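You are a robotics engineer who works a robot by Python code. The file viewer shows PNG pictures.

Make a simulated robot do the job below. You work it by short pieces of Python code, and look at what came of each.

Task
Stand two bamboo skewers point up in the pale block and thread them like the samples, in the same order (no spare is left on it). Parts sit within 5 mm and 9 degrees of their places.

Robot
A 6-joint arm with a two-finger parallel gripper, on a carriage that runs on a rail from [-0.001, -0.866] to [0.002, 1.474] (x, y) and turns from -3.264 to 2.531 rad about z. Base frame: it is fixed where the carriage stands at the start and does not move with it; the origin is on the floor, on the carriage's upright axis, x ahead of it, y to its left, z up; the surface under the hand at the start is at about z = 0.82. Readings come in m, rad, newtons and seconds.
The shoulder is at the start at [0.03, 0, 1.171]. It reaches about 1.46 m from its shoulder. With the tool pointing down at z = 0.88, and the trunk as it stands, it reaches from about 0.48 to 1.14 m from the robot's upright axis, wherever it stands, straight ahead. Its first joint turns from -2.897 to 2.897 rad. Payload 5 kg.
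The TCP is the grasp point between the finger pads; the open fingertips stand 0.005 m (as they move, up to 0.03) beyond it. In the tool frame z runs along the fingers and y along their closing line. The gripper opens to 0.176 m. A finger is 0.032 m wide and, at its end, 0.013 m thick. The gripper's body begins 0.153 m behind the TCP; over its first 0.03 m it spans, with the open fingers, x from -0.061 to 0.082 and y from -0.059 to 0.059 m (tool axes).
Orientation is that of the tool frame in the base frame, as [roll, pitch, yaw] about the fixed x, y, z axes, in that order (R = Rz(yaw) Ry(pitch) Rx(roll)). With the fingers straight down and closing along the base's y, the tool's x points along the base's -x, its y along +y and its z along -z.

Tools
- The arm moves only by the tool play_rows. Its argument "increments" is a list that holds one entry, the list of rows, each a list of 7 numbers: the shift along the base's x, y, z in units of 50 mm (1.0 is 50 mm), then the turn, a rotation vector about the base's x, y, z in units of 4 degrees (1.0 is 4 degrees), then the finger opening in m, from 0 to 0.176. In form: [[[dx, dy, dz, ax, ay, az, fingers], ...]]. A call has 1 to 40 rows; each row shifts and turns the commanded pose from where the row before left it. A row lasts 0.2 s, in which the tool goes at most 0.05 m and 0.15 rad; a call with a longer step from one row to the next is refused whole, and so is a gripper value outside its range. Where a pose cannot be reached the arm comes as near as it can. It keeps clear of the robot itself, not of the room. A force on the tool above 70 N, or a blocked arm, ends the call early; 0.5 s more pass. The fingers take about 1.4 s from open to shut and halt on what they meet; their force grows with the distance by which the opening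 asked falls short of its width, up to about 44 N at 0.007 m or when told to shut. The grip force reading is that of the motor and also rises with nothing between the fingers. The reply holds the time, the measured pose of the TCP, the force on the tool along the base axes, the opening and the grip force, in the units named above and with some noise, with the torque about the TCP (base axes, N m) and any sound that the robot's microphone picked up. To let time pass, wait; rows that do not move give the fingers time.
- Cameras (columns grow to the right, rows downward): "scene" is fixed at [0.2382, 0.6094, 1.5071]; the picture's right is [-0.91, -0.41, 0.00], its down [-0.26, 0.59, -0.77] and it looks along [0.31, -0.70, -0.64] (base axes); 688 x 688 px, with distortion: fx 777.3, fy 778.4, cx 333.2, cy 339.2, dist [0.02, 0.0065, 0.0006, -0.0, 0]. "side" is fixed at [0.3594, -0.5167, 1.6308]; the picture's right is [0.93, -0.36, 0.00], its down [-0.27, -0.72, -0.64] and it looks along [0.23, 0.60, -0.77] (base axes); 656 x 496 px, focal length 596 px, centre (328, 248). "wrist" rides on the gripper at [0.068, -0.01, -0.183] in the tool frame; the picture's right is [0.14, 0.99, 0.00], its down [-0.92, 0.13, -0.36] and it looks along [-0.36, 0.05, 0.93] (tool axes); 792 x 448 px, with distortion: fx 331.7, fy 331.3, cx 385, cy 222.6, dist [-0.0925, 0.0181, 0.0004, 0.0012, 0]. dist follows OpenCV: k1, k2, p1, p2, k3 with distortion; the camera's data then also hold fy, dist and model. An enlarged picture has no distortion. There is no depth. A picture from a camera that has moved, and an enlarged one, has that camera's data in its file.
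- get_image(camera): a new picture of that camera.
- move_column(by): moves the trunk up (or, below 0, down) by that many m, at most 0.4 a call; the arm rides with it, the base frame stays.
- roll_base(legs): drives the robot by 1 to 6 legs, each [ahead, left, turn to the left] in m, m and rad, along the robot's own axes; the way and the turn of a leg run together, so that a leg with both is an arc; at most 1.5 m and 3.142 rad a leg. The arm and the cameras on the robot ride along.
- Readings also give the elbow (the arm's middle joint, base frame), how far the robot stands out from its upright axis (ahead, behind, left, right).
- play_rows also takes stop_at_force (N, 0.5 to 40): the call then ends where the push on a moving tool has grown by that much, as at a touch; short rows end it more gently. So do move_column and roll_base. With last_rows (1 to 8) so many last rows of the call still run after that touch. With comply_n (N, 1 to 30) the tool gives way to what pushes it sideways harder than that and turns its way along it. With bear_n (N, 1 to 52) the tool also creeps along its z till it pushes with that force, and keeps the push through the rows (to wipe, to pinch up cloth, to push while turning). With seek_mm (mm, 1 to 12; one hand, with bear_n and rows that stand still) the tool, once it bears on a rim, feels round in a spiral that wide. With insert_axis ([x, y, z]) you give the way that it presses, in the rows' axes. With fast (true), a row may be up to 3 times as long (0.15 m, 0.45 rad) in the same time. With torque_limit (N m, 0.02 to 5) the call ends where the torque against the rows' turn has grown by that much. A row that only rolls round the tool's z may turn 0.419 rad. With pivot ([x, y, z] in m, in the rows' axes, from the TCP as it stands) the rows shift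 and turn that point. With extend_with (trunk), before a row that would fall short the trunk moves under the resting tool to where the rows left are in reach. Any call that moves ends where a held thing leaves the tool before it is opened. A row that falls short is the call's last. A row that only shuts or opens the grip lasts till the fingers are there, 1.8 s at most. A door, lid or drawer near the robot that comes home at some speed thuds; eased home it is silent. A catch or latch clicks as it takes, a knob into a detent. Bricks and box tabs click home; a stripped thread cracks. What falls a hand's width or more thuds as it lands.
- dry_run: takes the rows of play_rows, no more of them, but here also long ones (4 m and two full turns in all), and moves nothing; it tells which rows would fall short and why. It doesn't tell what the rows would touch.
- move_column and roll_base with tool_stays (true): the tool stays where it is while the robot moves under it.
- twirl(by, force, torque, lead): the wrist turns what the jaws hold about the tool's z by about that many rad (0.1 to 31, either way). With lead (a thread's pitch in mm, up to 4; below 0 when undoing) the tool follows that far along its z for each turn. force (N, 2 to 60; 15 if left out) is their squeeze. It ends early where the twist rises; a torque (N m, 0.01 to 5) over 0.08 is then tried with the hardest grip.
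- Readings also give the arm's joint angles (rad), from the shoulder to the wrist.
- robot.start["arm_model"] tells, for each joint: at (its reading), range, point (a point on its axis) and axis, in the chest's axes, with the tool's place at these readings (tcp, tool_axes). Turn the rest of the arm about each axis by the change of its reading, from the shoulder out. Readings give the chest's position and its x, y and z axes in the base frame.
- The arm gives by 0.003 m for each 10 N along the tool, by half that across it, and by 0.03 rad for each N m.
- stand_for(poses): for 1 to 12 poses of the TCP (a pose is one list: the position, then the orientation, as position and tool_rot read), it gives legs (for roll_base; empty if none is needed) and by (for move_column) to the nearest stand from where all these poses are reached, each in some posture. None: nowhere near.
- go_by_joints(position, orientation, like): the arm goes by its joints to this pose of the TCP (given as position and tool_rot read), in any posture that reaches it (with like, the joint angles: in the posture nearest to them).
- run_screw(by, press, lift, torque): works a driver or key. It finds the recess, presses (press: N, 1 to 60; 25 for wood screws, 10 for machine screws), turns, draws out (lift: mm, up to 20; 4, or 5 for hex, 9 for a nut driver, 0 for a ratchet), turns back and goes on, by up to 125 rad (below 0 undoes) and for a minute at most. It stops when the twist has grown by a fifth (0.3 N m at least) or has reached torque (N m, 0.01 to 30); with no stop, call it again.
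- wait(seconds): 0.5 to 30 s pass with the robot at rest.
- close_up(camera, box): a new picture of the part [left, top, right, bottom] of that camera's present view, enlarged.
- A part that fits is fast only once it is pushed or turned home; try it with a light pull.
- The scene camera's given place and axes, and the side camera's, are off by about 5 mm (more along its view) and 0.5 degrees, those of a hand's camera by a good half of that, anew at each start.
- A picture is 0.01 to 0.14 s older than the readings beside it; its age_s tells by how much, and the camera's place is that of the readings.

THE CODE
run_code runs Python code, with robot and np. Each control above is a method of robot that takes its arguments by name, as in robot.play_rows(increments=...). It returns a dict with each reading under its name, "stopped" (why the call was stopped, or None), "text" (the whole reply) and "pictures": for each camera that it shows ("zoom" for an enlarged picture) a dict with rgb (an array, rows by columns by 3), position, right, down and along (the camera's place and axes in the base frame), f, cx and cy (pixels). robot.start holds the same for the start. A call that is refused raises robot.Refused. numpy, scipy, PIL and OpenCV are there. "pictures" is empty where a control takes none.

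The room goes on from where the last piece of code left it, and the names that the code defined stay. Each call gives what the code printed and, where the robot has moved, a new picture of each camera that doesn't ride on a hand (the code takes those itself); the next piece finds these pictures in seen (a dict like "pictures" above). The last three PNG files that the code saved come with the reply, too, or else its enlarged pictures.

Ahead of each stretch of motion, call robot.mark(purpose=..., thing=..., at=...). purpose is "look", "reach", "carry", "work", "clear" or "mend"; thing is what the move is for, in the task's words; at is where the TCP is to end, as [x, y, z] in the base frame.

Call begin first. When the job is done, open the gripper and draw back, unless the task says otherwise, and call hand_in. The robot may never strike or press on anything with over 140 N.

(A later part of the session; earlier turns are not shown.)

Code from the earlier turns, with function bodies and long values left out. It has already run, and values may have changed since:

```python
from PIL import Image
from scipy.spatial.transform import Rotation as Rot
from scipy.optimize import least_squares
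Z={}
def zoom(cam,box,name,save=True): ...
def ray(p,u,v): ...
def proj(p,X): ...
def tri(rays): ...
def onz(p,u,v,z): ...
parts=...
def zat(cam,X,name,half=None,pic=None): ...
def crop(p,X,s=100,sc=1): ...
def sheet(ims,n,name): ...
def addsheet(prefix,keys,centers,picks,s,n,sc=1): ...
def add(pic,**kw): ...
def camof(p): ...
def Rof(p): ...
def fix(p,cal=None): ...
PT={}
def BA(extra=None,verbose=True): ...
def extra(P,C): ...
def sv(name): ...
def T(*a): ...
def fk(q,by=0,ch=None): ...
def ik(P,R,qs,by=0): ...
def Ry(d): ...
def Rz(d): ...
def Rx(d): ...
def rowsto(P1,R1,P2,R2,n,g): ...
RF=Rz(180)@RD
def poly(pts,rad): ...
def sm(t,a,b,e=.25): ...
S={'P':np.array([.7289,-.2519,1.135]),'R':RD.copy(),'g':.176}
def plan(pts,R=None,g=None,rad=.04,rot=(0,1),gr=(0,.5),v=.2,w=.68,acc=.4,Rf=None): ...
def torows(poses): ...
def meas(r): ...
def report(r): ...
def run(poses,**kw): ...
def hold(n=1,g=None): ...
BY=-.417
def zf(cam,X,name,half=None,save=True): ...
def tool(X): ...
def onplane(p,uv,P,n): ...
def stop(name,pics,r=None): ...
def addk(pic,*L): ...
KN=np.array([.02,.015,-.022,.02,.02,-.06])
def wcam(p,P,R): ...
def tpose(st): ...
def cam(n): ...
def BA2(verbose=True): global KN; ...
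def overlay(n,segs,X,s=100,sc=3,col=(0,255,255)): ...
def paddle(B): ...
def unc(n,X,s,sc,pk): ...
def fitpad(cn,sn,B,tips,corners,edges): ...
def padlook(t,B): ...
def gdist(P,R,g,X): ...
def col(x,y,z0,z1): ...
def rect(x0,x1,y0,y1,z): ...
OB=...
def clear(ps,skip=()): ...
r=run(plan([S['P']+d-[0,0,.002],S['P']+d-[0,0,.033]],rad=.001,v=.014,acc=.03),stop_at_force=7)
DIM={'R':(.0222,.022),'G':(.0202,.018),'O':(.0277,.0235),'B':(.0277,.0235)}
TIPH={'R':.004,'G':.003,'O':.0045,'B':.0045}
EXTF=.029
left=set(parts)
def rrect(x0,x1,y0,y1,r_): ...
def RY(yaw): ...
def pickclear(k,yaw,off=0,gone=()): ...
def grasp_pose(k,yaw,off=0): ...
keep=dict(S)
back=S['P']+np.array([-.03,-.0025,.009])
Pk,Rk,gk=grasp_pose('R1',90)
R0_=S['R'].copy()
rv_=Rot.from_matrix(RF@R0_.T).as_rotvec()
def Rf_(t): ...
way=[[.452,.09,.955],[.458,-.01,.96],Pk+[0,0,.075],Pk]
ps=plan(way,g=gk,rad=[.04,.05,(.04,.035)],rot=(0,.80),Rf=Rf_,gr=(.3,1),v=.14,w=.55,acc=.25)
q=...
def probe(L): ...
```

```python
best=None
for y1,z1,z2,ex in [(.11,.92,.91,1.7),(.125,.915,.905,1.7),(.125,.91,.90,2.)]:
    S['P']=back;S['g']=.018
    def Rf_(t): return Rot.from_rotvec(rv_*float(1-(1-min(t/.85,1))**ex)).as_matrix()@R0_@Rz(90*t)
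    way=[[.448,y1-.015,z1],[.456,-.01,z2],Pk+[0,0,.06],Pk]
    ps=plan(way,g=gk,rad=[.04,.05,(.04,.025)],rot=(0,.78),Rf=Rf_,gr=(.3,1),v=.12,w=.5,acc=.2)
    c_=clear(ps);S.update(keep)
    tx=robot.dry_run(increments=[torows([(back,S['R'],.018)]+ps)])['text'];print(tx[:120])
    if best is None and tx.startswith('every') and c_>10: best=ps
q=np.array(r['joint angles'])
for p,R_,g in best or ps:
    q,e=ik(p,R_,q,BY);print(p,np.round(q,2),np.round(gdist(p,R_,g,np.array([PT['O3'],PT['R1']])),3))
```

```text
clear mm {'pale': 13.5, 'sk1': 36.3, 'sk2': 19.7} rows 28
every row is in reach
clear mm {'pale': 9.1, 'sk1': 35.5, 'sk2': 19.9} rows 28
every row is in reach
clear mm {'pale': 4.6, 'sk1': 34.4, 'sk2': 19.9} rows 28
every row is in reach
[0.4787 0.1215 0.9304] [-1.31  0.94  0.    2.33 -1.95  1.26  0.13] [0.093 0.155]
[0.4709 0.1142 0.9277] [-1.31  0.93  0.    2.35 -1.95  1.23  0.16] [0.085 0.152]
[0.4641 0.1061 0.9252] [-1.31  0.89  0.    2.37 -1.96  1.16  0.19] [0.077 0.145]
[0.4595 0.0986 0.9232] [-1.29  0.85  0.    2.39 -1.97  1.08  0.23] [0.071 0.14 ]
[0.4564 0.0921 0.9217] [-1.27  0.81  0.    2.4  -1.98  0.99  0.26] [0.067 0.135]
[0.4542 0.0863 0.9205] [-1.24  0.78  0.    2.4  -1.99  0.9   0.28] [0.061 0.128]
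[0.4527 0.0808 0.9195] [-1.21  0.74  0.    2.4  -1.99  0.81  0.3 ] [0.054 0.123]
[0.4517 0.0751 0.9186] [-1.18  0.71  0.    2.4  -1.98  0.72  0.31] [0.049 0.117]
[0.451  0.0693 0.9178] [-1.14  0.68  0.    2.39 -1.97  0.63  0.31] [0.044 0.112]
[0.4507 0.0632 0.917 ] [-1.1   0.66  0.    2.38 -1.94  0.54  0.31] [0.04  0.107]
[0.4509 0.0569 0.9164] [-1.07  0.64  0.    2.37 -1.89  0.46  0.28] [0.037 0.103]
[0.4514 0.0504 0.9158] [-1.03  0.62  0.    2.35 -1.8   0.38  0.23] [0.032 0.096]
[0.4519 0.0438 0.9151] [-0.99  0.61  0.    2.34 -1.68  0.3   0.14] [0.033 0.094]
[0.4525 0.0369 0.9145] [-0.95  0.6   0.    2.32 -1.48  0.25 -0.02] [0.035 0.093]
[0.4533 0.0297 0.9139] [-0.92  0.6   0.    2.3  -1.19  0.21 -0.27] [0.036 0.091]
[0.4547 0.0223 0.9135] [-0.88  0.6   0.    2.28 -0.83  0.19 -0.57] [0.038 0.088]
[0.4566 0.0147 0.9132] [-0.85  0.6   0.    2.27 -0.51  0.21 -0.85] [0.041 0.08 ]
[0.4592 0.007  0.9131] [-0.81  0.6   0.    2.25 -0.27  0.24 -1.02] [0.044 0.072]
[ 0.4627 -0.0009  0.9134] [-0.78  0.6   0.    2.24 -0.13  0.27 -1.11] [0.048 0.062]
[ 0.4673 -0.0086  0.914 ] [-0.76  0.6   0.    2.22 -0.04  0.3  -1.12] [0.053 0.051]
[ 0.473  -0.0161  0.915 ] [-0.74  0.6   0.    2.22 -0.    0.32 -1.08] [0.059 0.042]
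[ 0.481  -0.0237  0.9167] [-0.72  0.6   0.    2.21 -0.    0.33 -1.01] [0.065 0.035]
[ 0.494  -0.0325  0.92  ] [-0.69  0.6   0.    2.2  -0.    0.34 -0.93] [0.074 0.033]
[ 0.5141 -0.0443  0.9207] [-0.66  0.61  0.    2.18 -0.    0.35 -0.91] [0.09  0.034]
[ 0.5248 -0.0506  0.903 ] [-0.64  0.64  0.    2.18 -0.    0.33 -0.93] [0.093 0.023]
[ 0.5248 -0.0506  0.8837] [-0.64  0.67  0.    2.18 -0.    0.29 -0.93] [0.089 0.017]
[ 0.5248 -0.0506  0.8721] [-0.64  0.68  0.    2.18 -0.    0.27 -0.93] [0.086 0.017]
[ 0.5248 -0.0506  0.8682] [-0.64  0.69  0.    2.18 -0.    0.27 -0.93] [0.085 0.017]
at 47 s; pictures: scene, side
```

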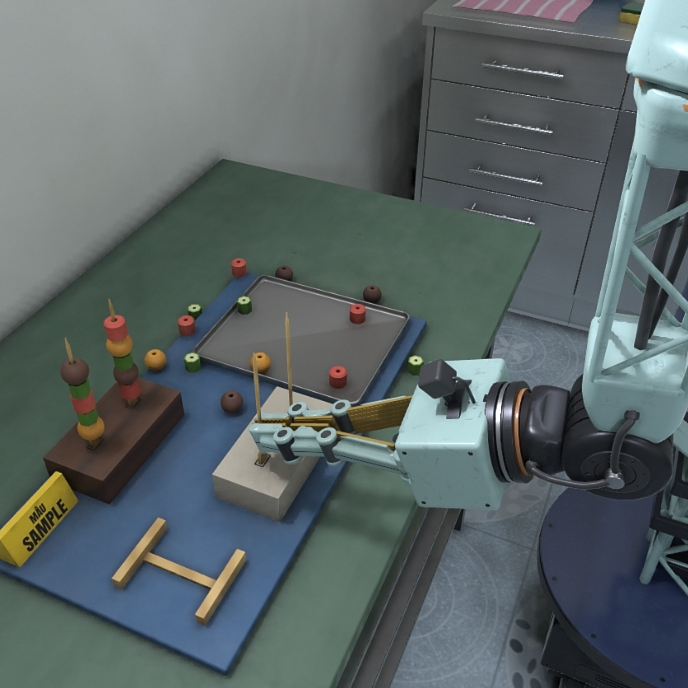

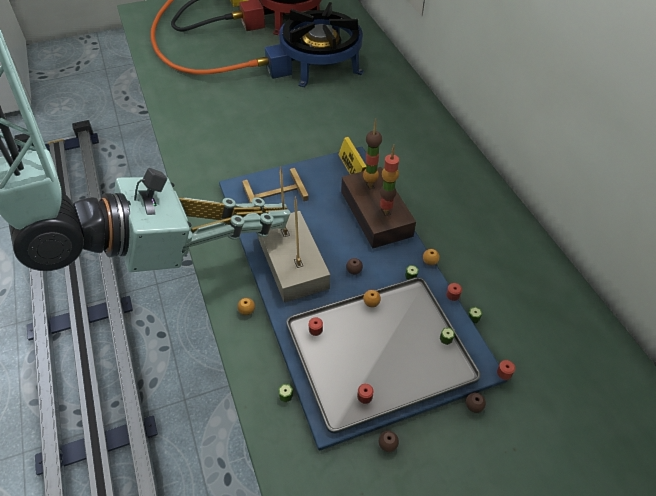

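```python
robot.mark(purpose='clear',thing='second bamboo skewer',at=back.tolist())
r=run(hold(1,.018)+plan([back],g=.018,v=.1))
ex=1.7
ps=plan([[.448,.095,.922],[.456,-.01,.912],Pk+[0,0,.06],Pk+[0,0,.024]],g=gk,rad=[.04,.05,(.04,.025)],rot=(0,.85),Rf=Rf_,gr=(.3,1),v=.12,w=.45,acc=.2)
tx=robot.dry_run(increments=[torows(ps)])['text'];print(tx)
if clear(ps)>10 and tx.startswith('every'):
    robot.mark(purpose='reach',thing='red piece',at=Pk.tolist())
    r=run(ps);print(r['joint angles'])
    zf('scene',Pk+[0,0,.03],'c11');zf('side',Pk+[0,0,.03],'s11');zoom('wrist',[300,150,470,246],'w11');stop('11',['c11','s11','w11'])
```

```text
t 49.0 pos [0.4826 0.1255 0.9301] err mm [ 1.1  1.5 -1.3] rot err [ 0.   -0.    0.11] F [-0.5, 0.2, -0.2] T [-0.03, 0.01, 0.02] w 0.0181 0.1 STOP None
every row is in reach
clear mm {'pale': 15.1, 'sk1': 36.2, 'sk2': 19.8} rows 29
t 55.4 pos [ 0.5263 -0.0499  0.8928] err mm [1.5 0.7 0.6] rot err [-0.06  0.09  0.1 ] F [0.1, -0.2, -0.1] T [0.01, -0.03, -0.02] w 0.0341 0.0 STOP None
[-0.634, 0.654, 0.0, 2.176, 0.005, 0.312, -0.942]
w11 (447, 792, 3) 1527.2 396.5 338.4
at 55 s; pictures: scene, side, c11.png, s11.png, w11.png
```

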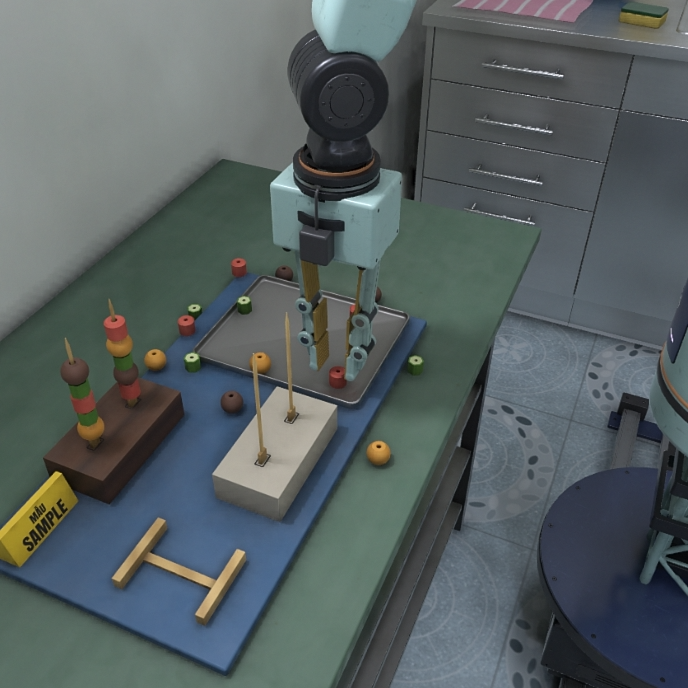

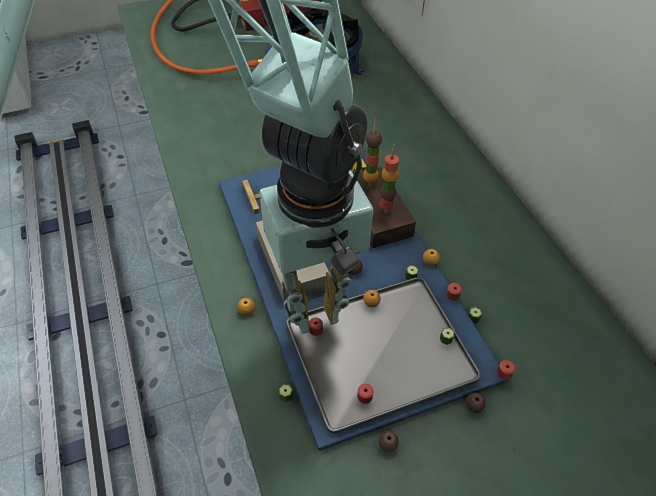

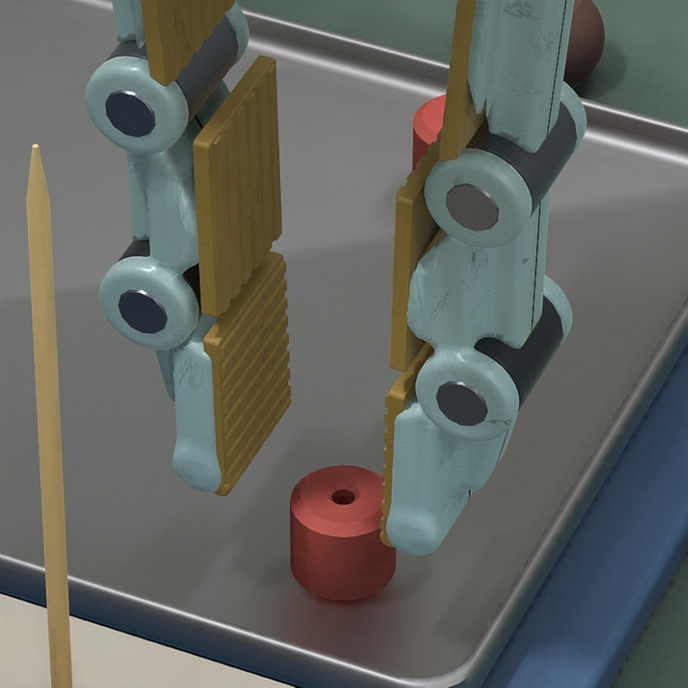

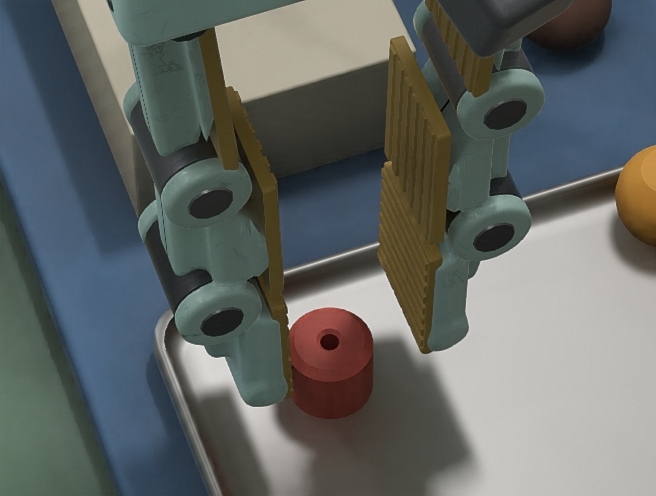

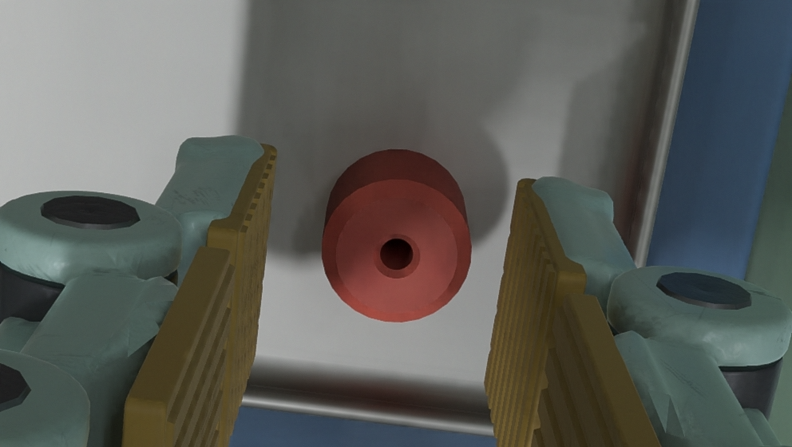

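```python
from scipy import ndimage as ndi
def disc(n,X,ax1,ax2,rad=.005,rng=22):
    p=cam(n);im=ndi.gaussian_filter(p['rgb'][...,1].astype(float),.8);H,W=im.shape
    th=np.linspace(0,2*np.pi,40,endpoint=False);c=proj(p,X)
    e=proj(p,X+rad*(np.outer(np.cos(th),ax1)+np.outer(np.sin(th),ax2)))-c
    def sc(cs):
        f=lambda k:ndi.map_coordinates(im,(cs[:,None,:]+k*e[None]).reshape(-1,2).T[::-1],order=1,mode='nearest').reshape(len(cs),-1)
        d=np.clip((f(1.1)+f(1.25)-f(.9)-f(.75))/2,-40,40)+.2*np.clip(f(1.06)-f(.94),-60,60);return d.mean(1)
    g=np.stack(np.meshgrid(np.arange(-rng,rng+1),np.arange(-rng,rng+1)),-1).reshape(-1,2)+c
    b=g[sc(g).argmax()];g=np.stack(np.meshgrid(*[np.arange(-1.5,1.6,.25)]*2),-1).reshape(-1,2)+b;s_=sc(g);b=g[s_.argmax()]
    ok=25<b[0]<W-25 and 25<b[1]<H-25
    return b,s_.max()*ok
def hand(t,show=True):
    P,R=meas(S['r']);g=S['r']['gripper_width'];L=[]
    zf('scene',P+[0,0,.012],'c'+t,save=False);zf('side',P+[0,0,.012],'s'+t,save=False)
    for n in ['c'+t,'s'+t]:
        sx=np.sign((cam(n)['position']-P)@R[:,0])
        for j in (0,1):
            for sy in (-1,1):
                l=np.array([sx*KN[3*j],sy*(KN[3*j+1]+g/2),KN[3*j+2]]);b,s_=disc(n,P+R@l,R[:,1],R[:,2])
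                if s_>28: L.append((n,l,sy,b,s_))
    def f(x): return np.concatenate([np.cross(P+x[:3]+R@(l+[0,sy*x[3],0])-ray(cam(n),*b)[0],ray(cam(n),*b)[1]) for n,l,sy,b,_ in L]+[x*.1])*1000
    s=least_squares(f,np.zeros(4),x_scale=.001,loss='soft_l1',f_scale=.3)
    if show: print('hand',P+s.x[:3],'vs reading',np.round(s.x*1000,2),[l[0][0] for l in L],np.round(np.linalg.norm(s.fun[:-4].reshape(-1,3),axis=1),2))
    return P+s.x[:3]
TIP={1:np.array([.535,.0583,1.0231]),2:np.array([.5353,.1282,1.0231])}
def tips(ids=(1,2)):
    ims=[]
    for i in ids:
        L=[]
        for c_ in ['scene','side']:
            n='tip'+c_;zf(c_,TIP[i],n,save=False);p=cam(n);u,v=np.round(proj(p,TIP[i])).astype(int);h=25
            im=p['rgb'].astype(float);a_=np.minimum(im[...,0],im[...,1]*1.1)+.5*np.clip(im[...,0]-im[...,2],-50,40)
            d=(ndi.gaussian_filter(a_,1.5)-.8*ndi.gaussian_filter(a_,4))[v-h:v+h+1,u-h:u+h+1]
            y,x=np.unravel_index(d[2:-2,2:-2].argmax(),(2*h-3,2*h-3));y+=2;x+=2
            dx=(d[y,x+1]-d[y,x-1])/2/(2*d[y,x]-d[y,x+1]-d[y,x-1]);dy=(d[y+1,x]-d[y-1,x])/2/(2*d[y,x]-d[y+1,x]-d[y-1,x])
            L.append((n,(u-h+x+dx,v-h+y+dy)))
        X,e=T(*L);ok=max(e)<.4 and abs(X[2]-1.0231)<.001;print('tip',i,X,e,'' if ok else 'NOT FOUND')
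        if ok: TIP[i]=X
H=hand('11');tips()
print(onz(cam('c11'),343.5,493.5,PT['R1'][2]),PT['R1'])
for sy,uv in [(-1,(224,495))]: print(Rk.T@(onplane(cam('c11'),uv,H-.0155*Rk[:,0],Rk[:,0])-H))
print(Rk.T@(onplane(cam('s11'),(425,353),H+.0155*Rk[:,0],Rk[:,0])-H))
print('wrist',onz(wcam(Z['w11'],H,meas(r)[1]),397,256.5,PT['R1'][2]))
```

```text
hand [ 0.527  -0.0507  0.8889] vs reading [ 0.74 -0.76 -3.93  0.26] ['c', 'c', 'c', 'c', 's', 's', 's', 's'] [0.18 0.08 0.23 0.67 0.38 0.36 0.27 0.09]
tip 1 [0.5321 0.0571 1.0217] [3.52 3.52] NOT FOUND
tip 2 [0.5354 0.1277 1.0232] [0.07 0.07] 
[ 0.5293 -0.0569  0.8572] [ 0.5248 -0.0506  0.8572]
[-0.0155 -0.0197  0.0207]
[ 0.0155 -0.0188  0.0181]
wrist [ 0.5251 -0.0517  0.8572]
at 55 s; pictures: 170_zoom.png, 171_zoom.png, 172_zoom.png
```

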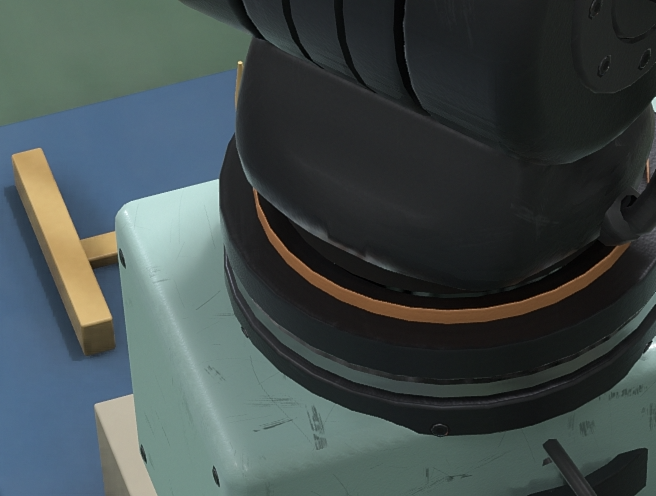

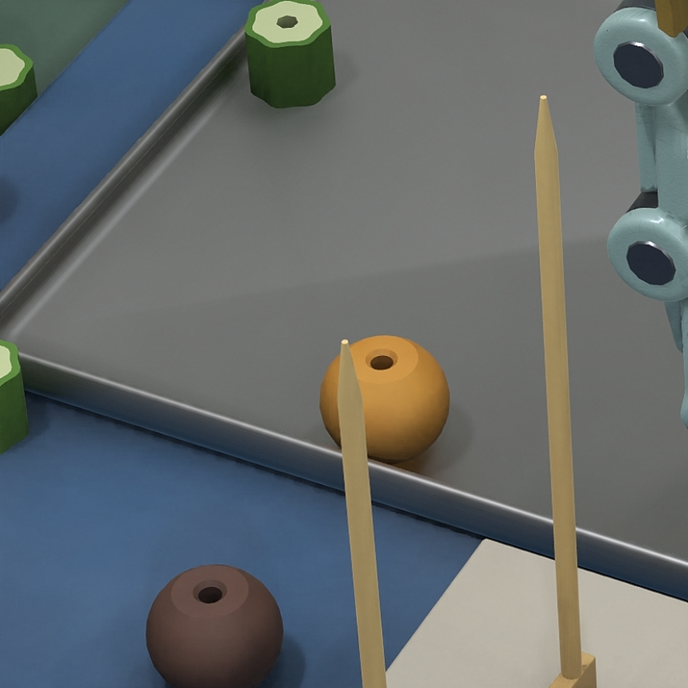

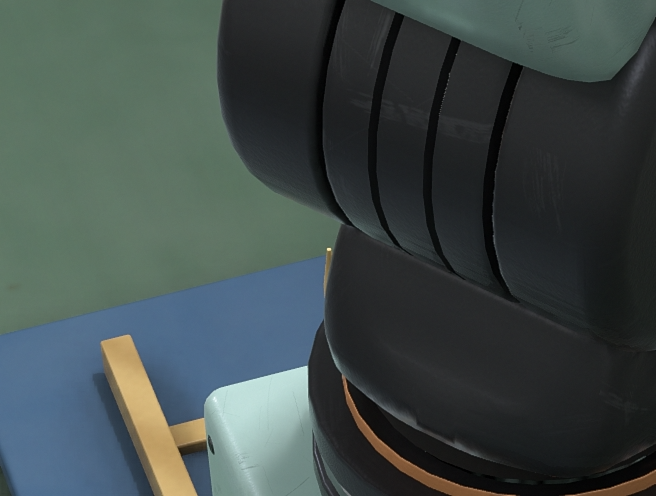

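```python
EXTF=.0303
def tips(ids=(1,2)):
    for i in ids:
        L=[]
        for c_ in ['scene','side']:
            n='tip'+c_;zf(c_,TIP[i],n,save=False);p=cam(n);u,v=np.round(proj(p,TIP[i])).astype(int);h=25
            im=p['rgb'].astype(float);a_=np.minimum(im[...,0],im[...,1]*1.1)+.5*np.clip(im[...,0]-im[...,2],-50,40)
            d=(ndi.gaussian_filter(a_,1.5)-.8*ndi.gaussian_filter(a_,4))[v-h:v+h+1,u-h:u+h+1]
            y,x=np.unravel_index(d[2:-2,2:-2].argmax(),(2*h-3,2*h-3));y+=2;x+=2
            dx=(d[y,x+1]-d[y,x-1])/2/(2*d[y,x]-d[y,x+1]-d[y,x-1]);dy=(d[y+1,x]-d[y-1,x])/2/(2*d[y,x]-d[y+1,x]-d[y-1,x])
            L.append((n,(u-h+x+dx,v-h+y+dy)))
        X,e=T(*L);ok=max(e)<.4 and abs(X[2]-1.0231)<.001
        if ok: TIP[i]=X;print('tip',i,X,e)
        else: print('tip',i,'single views',[onz(cam(n),*uv,1.0232) for n,uv in L])
tips((1,))
def resync(k=1.):
    S['P']=S['P']+k*(meas(S['r'])[0]-S['P'])
S['P']=S['P']+[.0014,.0006,-.0003]
Pk,Rk,gk=grasp_pose('R1',90)
r=run(plan([Pk-[0,0,.0005]],v=.06,acc=.15))
r=run(hold(1,DIM['R'][0]-.0035))
H=hand('12');zoom('wrist',[320,170,460,249],'w12');sv('c12')
```

```text
tip 1 single views [array([0.5352, 0.0578, 1.0232]), array([0.5279, 0.0541, 1.0232])]
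t 56.5 pos [ 0.5241 -0.0503  0.8681] err mm [-0.7  0.3 -0.9] rot err [-0.06  0.09  0.1 ] F [-0.2, -0.3, -0.1] T [0.01, 0.03, 0.05] w 0.0341 0.1 STOP None
t 57.3 pos [ 0.5241 -0.0504  0.8682] err mm [-0.7  0.2 -0.8] rot err [-0.06  0.09  0.1 ] F [0.5, -0.4, 0.5] T [0.0, -0.02, 0.03] w 0.022 15.9 STOP None
hand [ 0.5242 -0.0505  0.8655] vs reading [ 0.14 -0.15 -2.65  0.06] ['c', 'c', 'c', 'c', 's', 's', 's', 's'] [0.13 0.14 0.25 0.19 0.24 0.27 0.25 0.11]
w12 (447, 792, 3) 1864.1 367.7 297.8
at 57 s; pictures: scene, side, w12.png, c12.png
```

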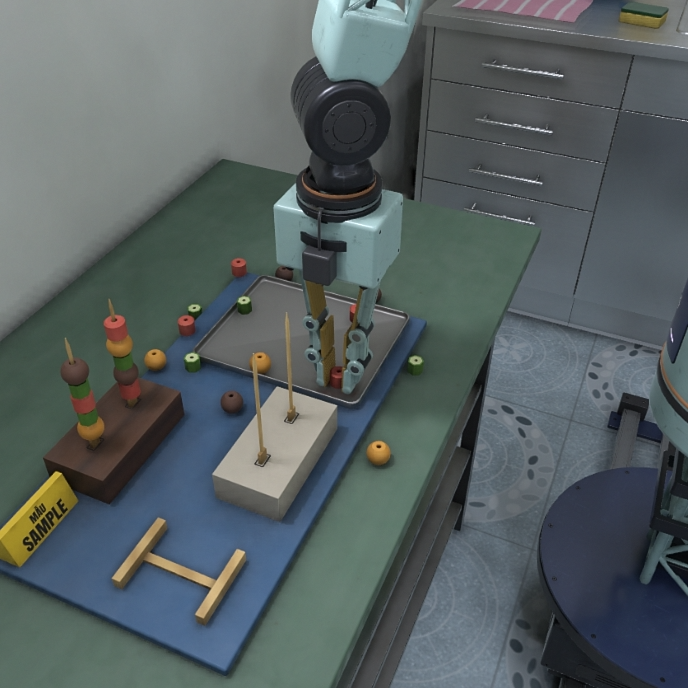

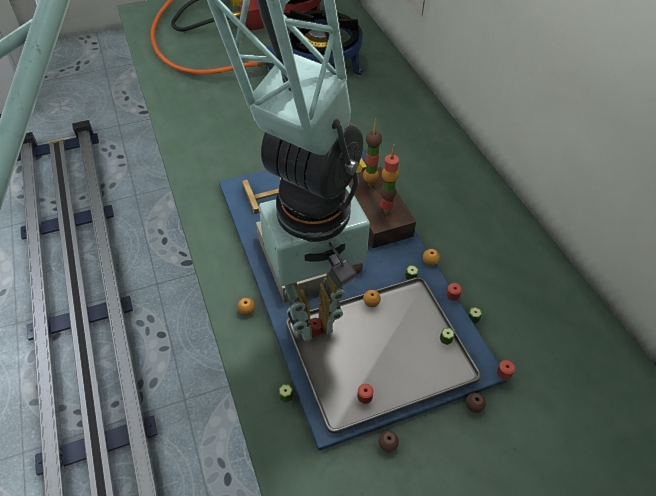

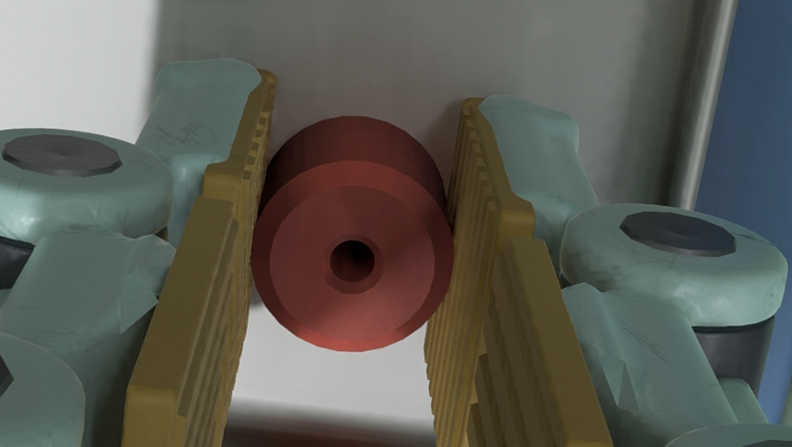

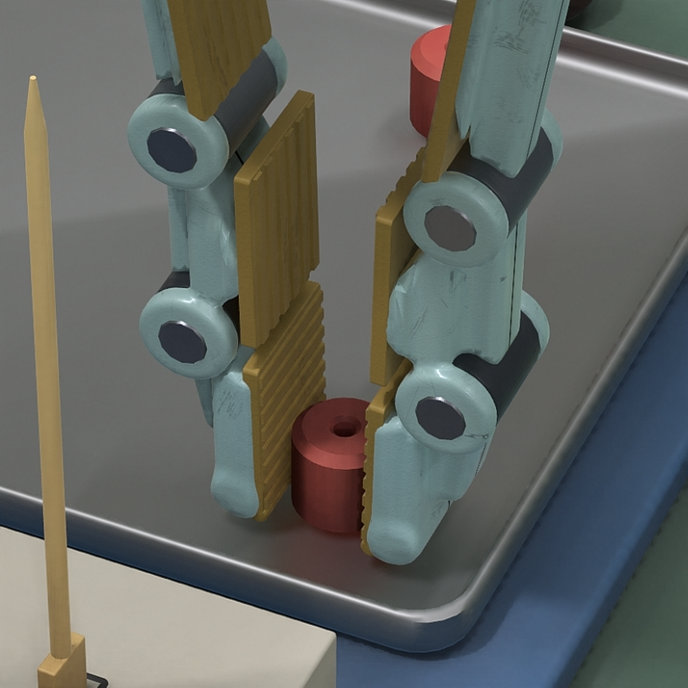

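```python
TIP[1]=np.array([.5352,.0578,1.0232])
HELD={}
def sethold(k,top,H):
    P,R=meas(S['r']);HELD.update(k=k,top=R.T@(top-H),dz=P[2]-H[2]);left.discard(k);print('in hand',np.round(HELD['top']*1000,2),'moved',np.round((top-PT[k])*1000,2))
def partclear(ps):
    d,h=DIM[HELD['k'][0]];prev=S['P'];m=1
    for p,R,g in ps:
        for t in np.linspace(.1,1,10):
            top=prev+(p-prev)*t+R@HELD['top']-[0,0,HELD['dz']]
            for X,rr in OB.values():
                dr=np.maximum(0,np.linalg.norm(X[:,:2]-top[:2],axis=1)-d/2);dz=np.maximum(0,abs(X[:,2]-(top[2]-h/2))-h/2);m=min(m,np.hypot(dr,dz).min()-rr)
        prev=p
    print('part clear mm',round(m*1000,1));return m
def carry(i,yaw=90,gap=.005,via=None):
    d,h=DIM[HELD['k'][0]];R=RY(yaw)
    tgt=TIP[i]+[0,0,gap+h+HELD['dz']]-R@HELD['top'];zt=tgt[2]+.018;P=S['P']
    D=np.linalg.norm((tgt-P)[:2]);u=(tgt-P)[:2]/D
    a=P[:2]+u*max(0,D-.085) if via is None else np.array(via)
    ps=plan([P+[0,0,.06],[a[0],a[1],zt],[tgt[0],tgt[1],zt],tgt],R=R,rad=[(.035,.06),(.06,.045),(.04,.015)],rot=(.1,.85),v=.17,acc=.22)
    c1=clear(ps);c2=partclear(ps);tx=robot.dry_run(increments=[torows(ps)])['text'];print(tx[:150])
    return ps,(c1>.003*1000 and c2>.0015 and tx.startswith('every'))
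STACK={1:.8852,2:.8852}
OB['sk1']=(col(.535,.058,.8705,1.022),.002);OB['sk2']=(col(.5353,.128,.8705,1.022),.002)
def seat(i,R):
    d,h=DIM[HELD['k'][0]];return np.r_[PT['S%d'%i][:2],STACK[i]+h+HELD['dz']]-R@HELD['top']
def hover(t,i):
    H=hand(t);R=meas(S['r'])[1];d,h=DIM[HELD['k'][0]];top=H+R@HELD['top'];bot=top+R[:,2]*h
    print('bottom - tip mm',np.round((bot-TIP[i])*1000,2))
    th=np.linspace(0,2*np.pi,30);ring=lambda c,r_:[c+r_*np.array([np.cos(a_),np.sin(a_),0]) for a_ in th]
    ims=[]
    for c_ in ['scene','side']:
        zf(c_,bot,'h'+c_,save=False);ims.append(overlay('h'+c_,[ring(top,.0045),[TIP[i],TIP[i]*.7+.3*PT['S%d'%i]]],bot,135,2))
    r_=robot.close_up(camera='wrist',box=[320,170,460,249]);Z['wh']=r_['pictures']['zoom']
    ims.append(Image.fromarray(Z['wh']['rgb']).crop((100,0,640,540)));sheet(ims,3,'ov.png')
    return bot
sethold('R1',onz(cam('c12'),345,426,PT['R1'][2]),H)
ps,ok=carry(1)
if ok:
    robot.mark(purpose='carry',thing='red piece onto the far skewer',at=seat(1,ps[-1][1]).tolist())
    r=run(ps);bot=hover('13',1)
```

```text
in hand [0.16 0.35 8.31] moved [-0.93 -0.08  0.  ]
clear mm {'sk1': 10.3} rows 13
part clear mm 3.7
every row is in reach
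t 60.3 pos [0.5358 0.0576 1.0592] err mm [ 0.2 -0.4 -2. ] rot err [-0.06  0.09  0.1 ] F [0.6, -0.7, -0.3] T [-0.04, 0.04, -0.04] w 0.022 16.1 STOP None
hand [0.536  0.058  1.0585] vs reading [ 0.17  0.38 -0.7  -0.07] ['c', 'c', 'c', 'c', 's', 's', 's', 's'] [0.15 0.08 0.28 0.24 0.29 0.22 0.2  0.09]
bottom - tip mm [ 0.37 -0.01  4.99]
at 60 s; pictures: scene, side, ov.png
```

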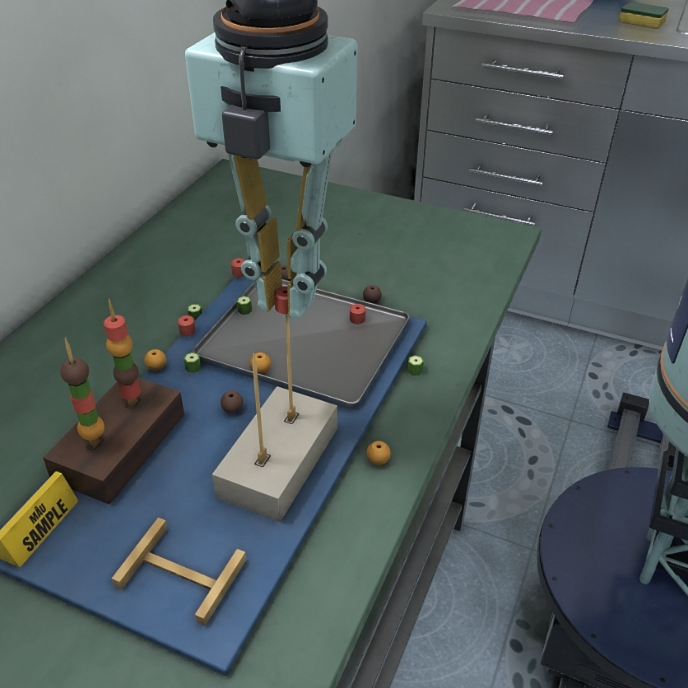

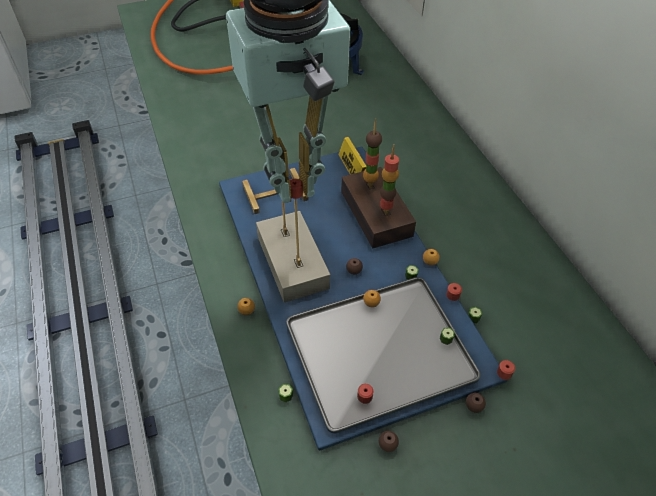

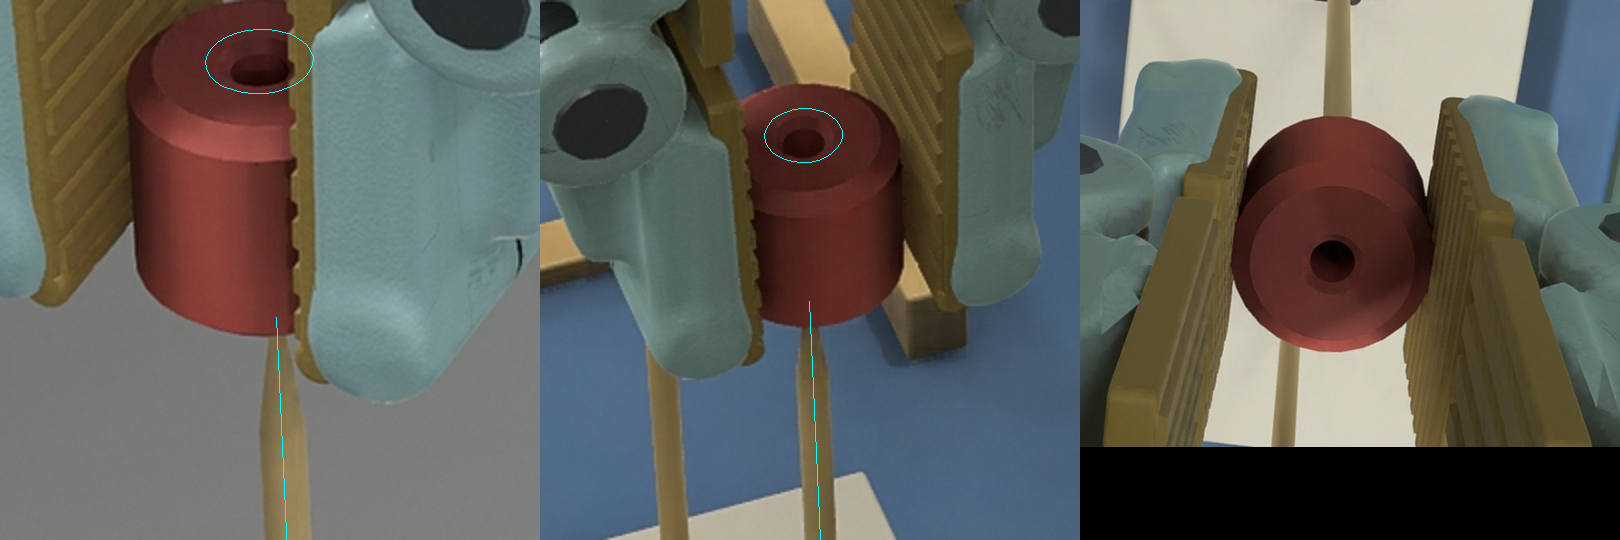

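```python
def thread(i,bot,f=6,extra=.0005):
    d=(TIP[i]-bot)*[1,1,0];P=S['P'].copy();R=S['R'].copy()
    e=(PT['S%d'%i]-TIP[i])*[1,1,0]*(1.023-STACK[i])/.16
    end=P+d+e-[0,0,bot[2]-STACK[i]+extra]
    ps=plan([P+d-[0,0,.003],end],rad=.002,v=.025,acc=.04)
    r=run(ps,stop_at_force=f)
    if r['stopped']:
        z=S['P'][2];S['P']=P+d+e*np.clip((P[2]-z)/(P[2]-end[2]),0,1);S['P'][2]=z;S['R']=R
    return r
def seated(t,i):
    H=hand(t);R=meas(S['r'])[1];d,h=DIM[HELD['k'][0]];top=H+R@HELD['top'];bot=top+R[:,2]*h
    print('bottom',bot,'above seat mm',round((bot[2]-STACK[i])*1000,2));ims=[]
    for c_ in ['scene','side']:
        zf(c_,bot,'h'+c_,save=False);ims.append(crop(cam('h'+c_),bot,150,1.5))
    Z['wh']=robot.close_up(camera='wrist',box=[320,170,460,249])['pictures']['zoom']
    ims.append(Image.fromarray(Z['wh']['rgb']).crop((130,0,580,450)));sheet(ims,3,'ov.png')
r=thread(1,bot);seated('14',1)
```

```text
t 67.0 pos [0.5352 0.0579 0.9173] err mm [ 0.2 -0.5 -0.4] rot err [-0.06  0.09  0.1 ] F [0.3, 0.3, 1.5] T [-0.03, 0.01, -0.04] w 0.022 16.9 STOP None
hand [0.5354 0.0577 0.9154] vs reading [ 0.16 -0.17 -1.94 -0.16] ['c', 'c', 'c', 'c', 's', 's', 's', 's'] [0.92 0.16 0.48 0.45 0.07 0.17 0.2  0.07]
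bottom [0.535  0.0575 0.8851] above seat mm -0.14
at 67 s; pictures: scene, side, ov.png
```

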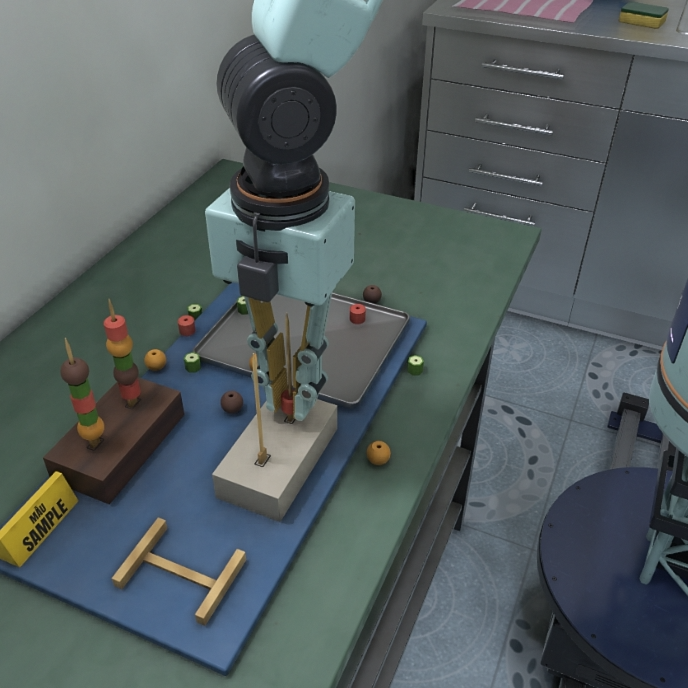

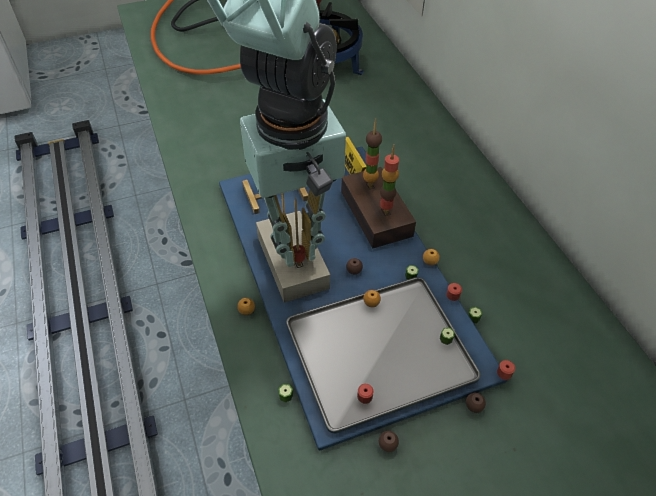

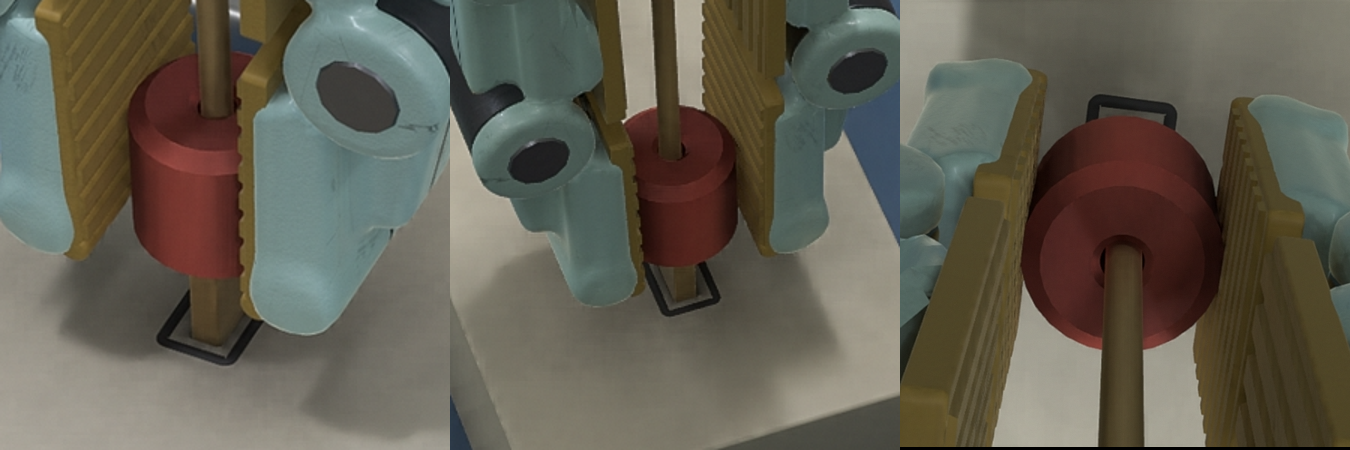

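```python
def looseclear(ps,skip):
    o={}
    for k in left:
        d,h=DIM[k[0]];X=np.array([PT[k]+[d/2*np.cos(a_),d/2*np.sin(a_),0] for a_ in np.linspace(0,6.28,16)]);prev=S['P'];m=1
        for p,R,g in ps:
            for t in (.33,.66,1): m=min(m,gdist(prev+(p-prev)*t,R,g,X).min())
            prev=p
        o[k]=round(float(m)*1000,1)
    print('loose',{k:v for k,v in o.items() if v<20});return min(o.values())
NAME={'R':'red piece','G':'green okra piece','O':'orange ball','B':'brown ball'}
def release(i,g,dv):
    k=HELD['k'];d,h=DIM[k[0]]
    OB['on'+k]=(np.array([np.r_[PT['S%d'%i][:2]+d/2*np.array([np.cos(a_),np.sin(a_)]),z] for a_ in np.linspace(0,6.28,16) for z in (STACK[i],STACK[i]+h)]),0);STACK[i]+=h
    end=S['P']+dv;ps=hold(1,g)+plan([end],g=g,v=.16,acc=.35)
    assert clear(ps)>2.5
    robot.mark(purpose='clear',thing=NAME[k[0]],at=end.tolist());return run(ps)
def fetch(k,yaw,off=0,via=(),up=.065,short=0,rot=(0,.75),rad=None):
    Pk,Rk,gk=grasp_pose(k,yaw,off)
    ps=plan(list(via)+[Pk+[0,0,up],Pk+[0,0,short]],R=Rk,g=gk,gr=(0,1),rad=rad or [.05]*len(via)+[(.05,up-.03)],rot=rot,v=.17,acc=.2)
    c1=clear(ps);c2=looseclear(ps,k);tx=robot.dry_run(increments=[torows(ps)])['text'];print(tx[:150])
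    assert c1>4 and c2>3 and tx.startswith('every')
    robot.mark(purpose='reach',thing=NAME[k[0]],at=Pk.tolist());return run(ps)
def grip(k,t):
    r=run(hold(1,DIM[k[0]][0]-.0037));H=hand(t);R=meas(r)[1];ims=[]
    th=np.linspace(0,2*np.pi,30);ring=lambda c,r_:[c+r_*np.array([np.cos(a_),np.sin(a_),0]) for a_ in th]
    top=PT[k]-R[:,1]*((PT[k]-H)@R[:,1])
    for c_ in ['scene','side']:
        zf(c_,top,'h'+c_,save=False);ims.append(overlay('h'+c_,[ring(top,.0045)],top,90,3))
    Z['wh']=robot.close_up(camera='wrist',box=[320,170,460,249])['pictures']['zoom']
    ims.append(Image.fromarray(Z['wh']['rgb']).crop((100,0,640,540)));sheet(ims,3,'ov.png')
    sethold(k,top,H);return H
release(1,.0397,np.array([0,-.036,.005]))
fetch('B2',90,up=.07)
H=grip('B2','15');tips()
```

```text
clear mm {'pale': 16.7, 'sk1': 17.8, 'onR1': 8.8} rows 5
t 68.8 pos [0.5367 0.0202 0.9209] err mm [ 1.7 -2.2 -1.8] rot err [0.17 0.09 0.16] F [-0.9, -0.1, 0.6] T [0.05, 0.0, 0.06] w 0.0401 0.1 STOP None
clear mm {'pale': 21.7, 'sk1': 25.1, 'onR1': 17.8} rows 14
loose {'B2': 6.0}
every row is in reach
t 72.0 pos [ 0.5582 -0.2518  0.8507] err mm [ 0.3 -1.2 -2.5] rot err [-0.11  0.21  0.1 ] F [0.6, 0.0, 0.9] T [0.01, 0.0, 0.02] w 0.0401 0.1 STOP None
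t 72.5 pos [ 0.5581 -0.2518  0.8507] err mm [ 0.2 -1.2 -2.5] rot err [-0.11  0.09  0.1 ] F [-0.2, -0.8, 0.1] T [0.02, -0.01, 0.0] w 0.0272 9.5 STOP None
hand [ 0.5584 -0.2519  0.8485] vs reading [ 0.27 -0.12 -2.21  0.08] ['c', 'c', 'c', 'c', 's', 's', 's'] [0.13 0.11 0.17 0.13 0.36 0.18 0.19]
in hand [-1.36  0.    6.62] moved [ 0.49  0.   -0.  ]
tip 1 [0.5353 0.0579 1.0231] [0.05 0.05]
tip 2 [0.5354 0.1278 1.0232] [0.08 0.08]
at 73 s; pictures: scene, side, ov.png
```

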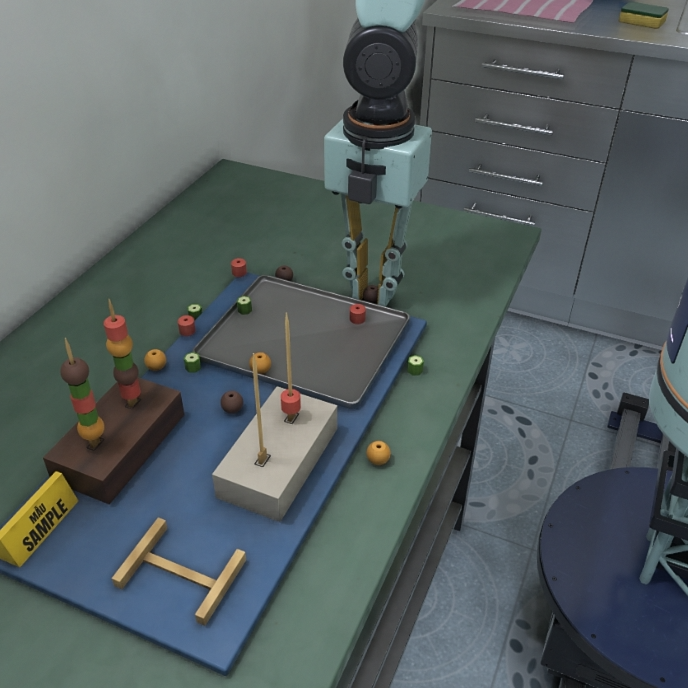

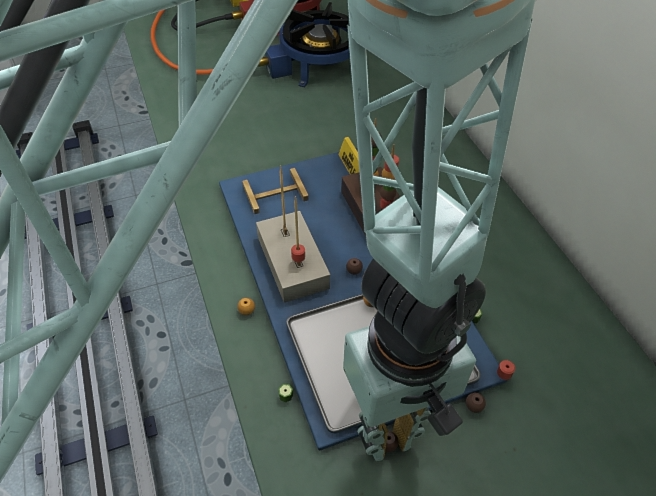

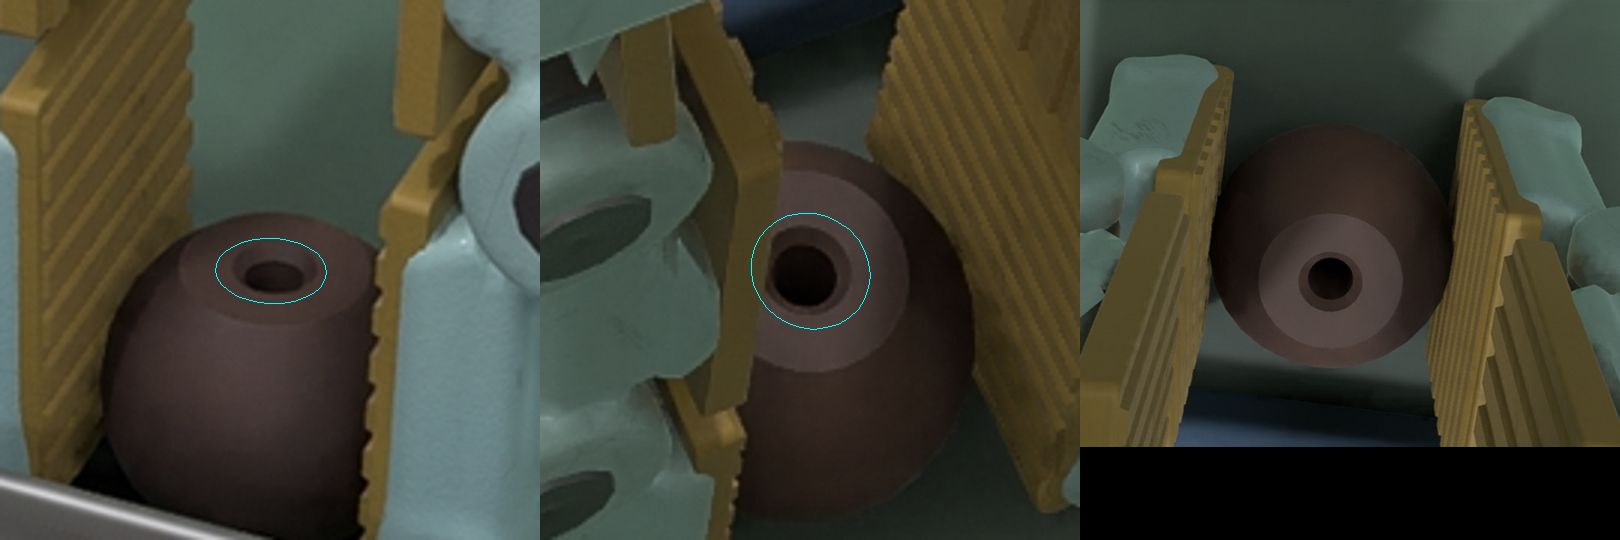

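```python
SK={1:'far skewer',2:'near skewer'}
def bring(i,t,yaw=90,via=None):
    resync(.5);HELD['dz']=.0015
    ps,ok=carry(i,yaw,via=via);assert ok
    robot.mark(purpose='carry',thing=NAME[HELD['k'][0]]+' onto the '+SK[i],at=seat(i,ps[-1][1]).tolist())
    r=run(ps);return hover(t,i)
bot=bring(1,'16')
```

```text
clear mm {'sk1': 11.7} rows 17
part clear mm 3.6
every row is in reach
t 76.4 pos [0.5343 0.0572 1.0586] err mm [-1.   0.7 -1.1] rot err [-0.23  0.09  0.1 ] F [0.4, 0.3, -0.3] T [0.02, -0.04, 0.0] w 0.0272 12.2 STOP None
hand [0.535  0.057  1.0563] vs reading [ 0.7  -0.22 -2.29 -0.12] ['c', 'c', 'c', 'c', 's', 's', 's', 's'] [0.09 0.08 0.25 0.26 0.29 0.17 0.15 0.12]
bottom - tip mm [-0.33  0.33  3.13]
at 76 s; pictures: scene, side, ov.png
```

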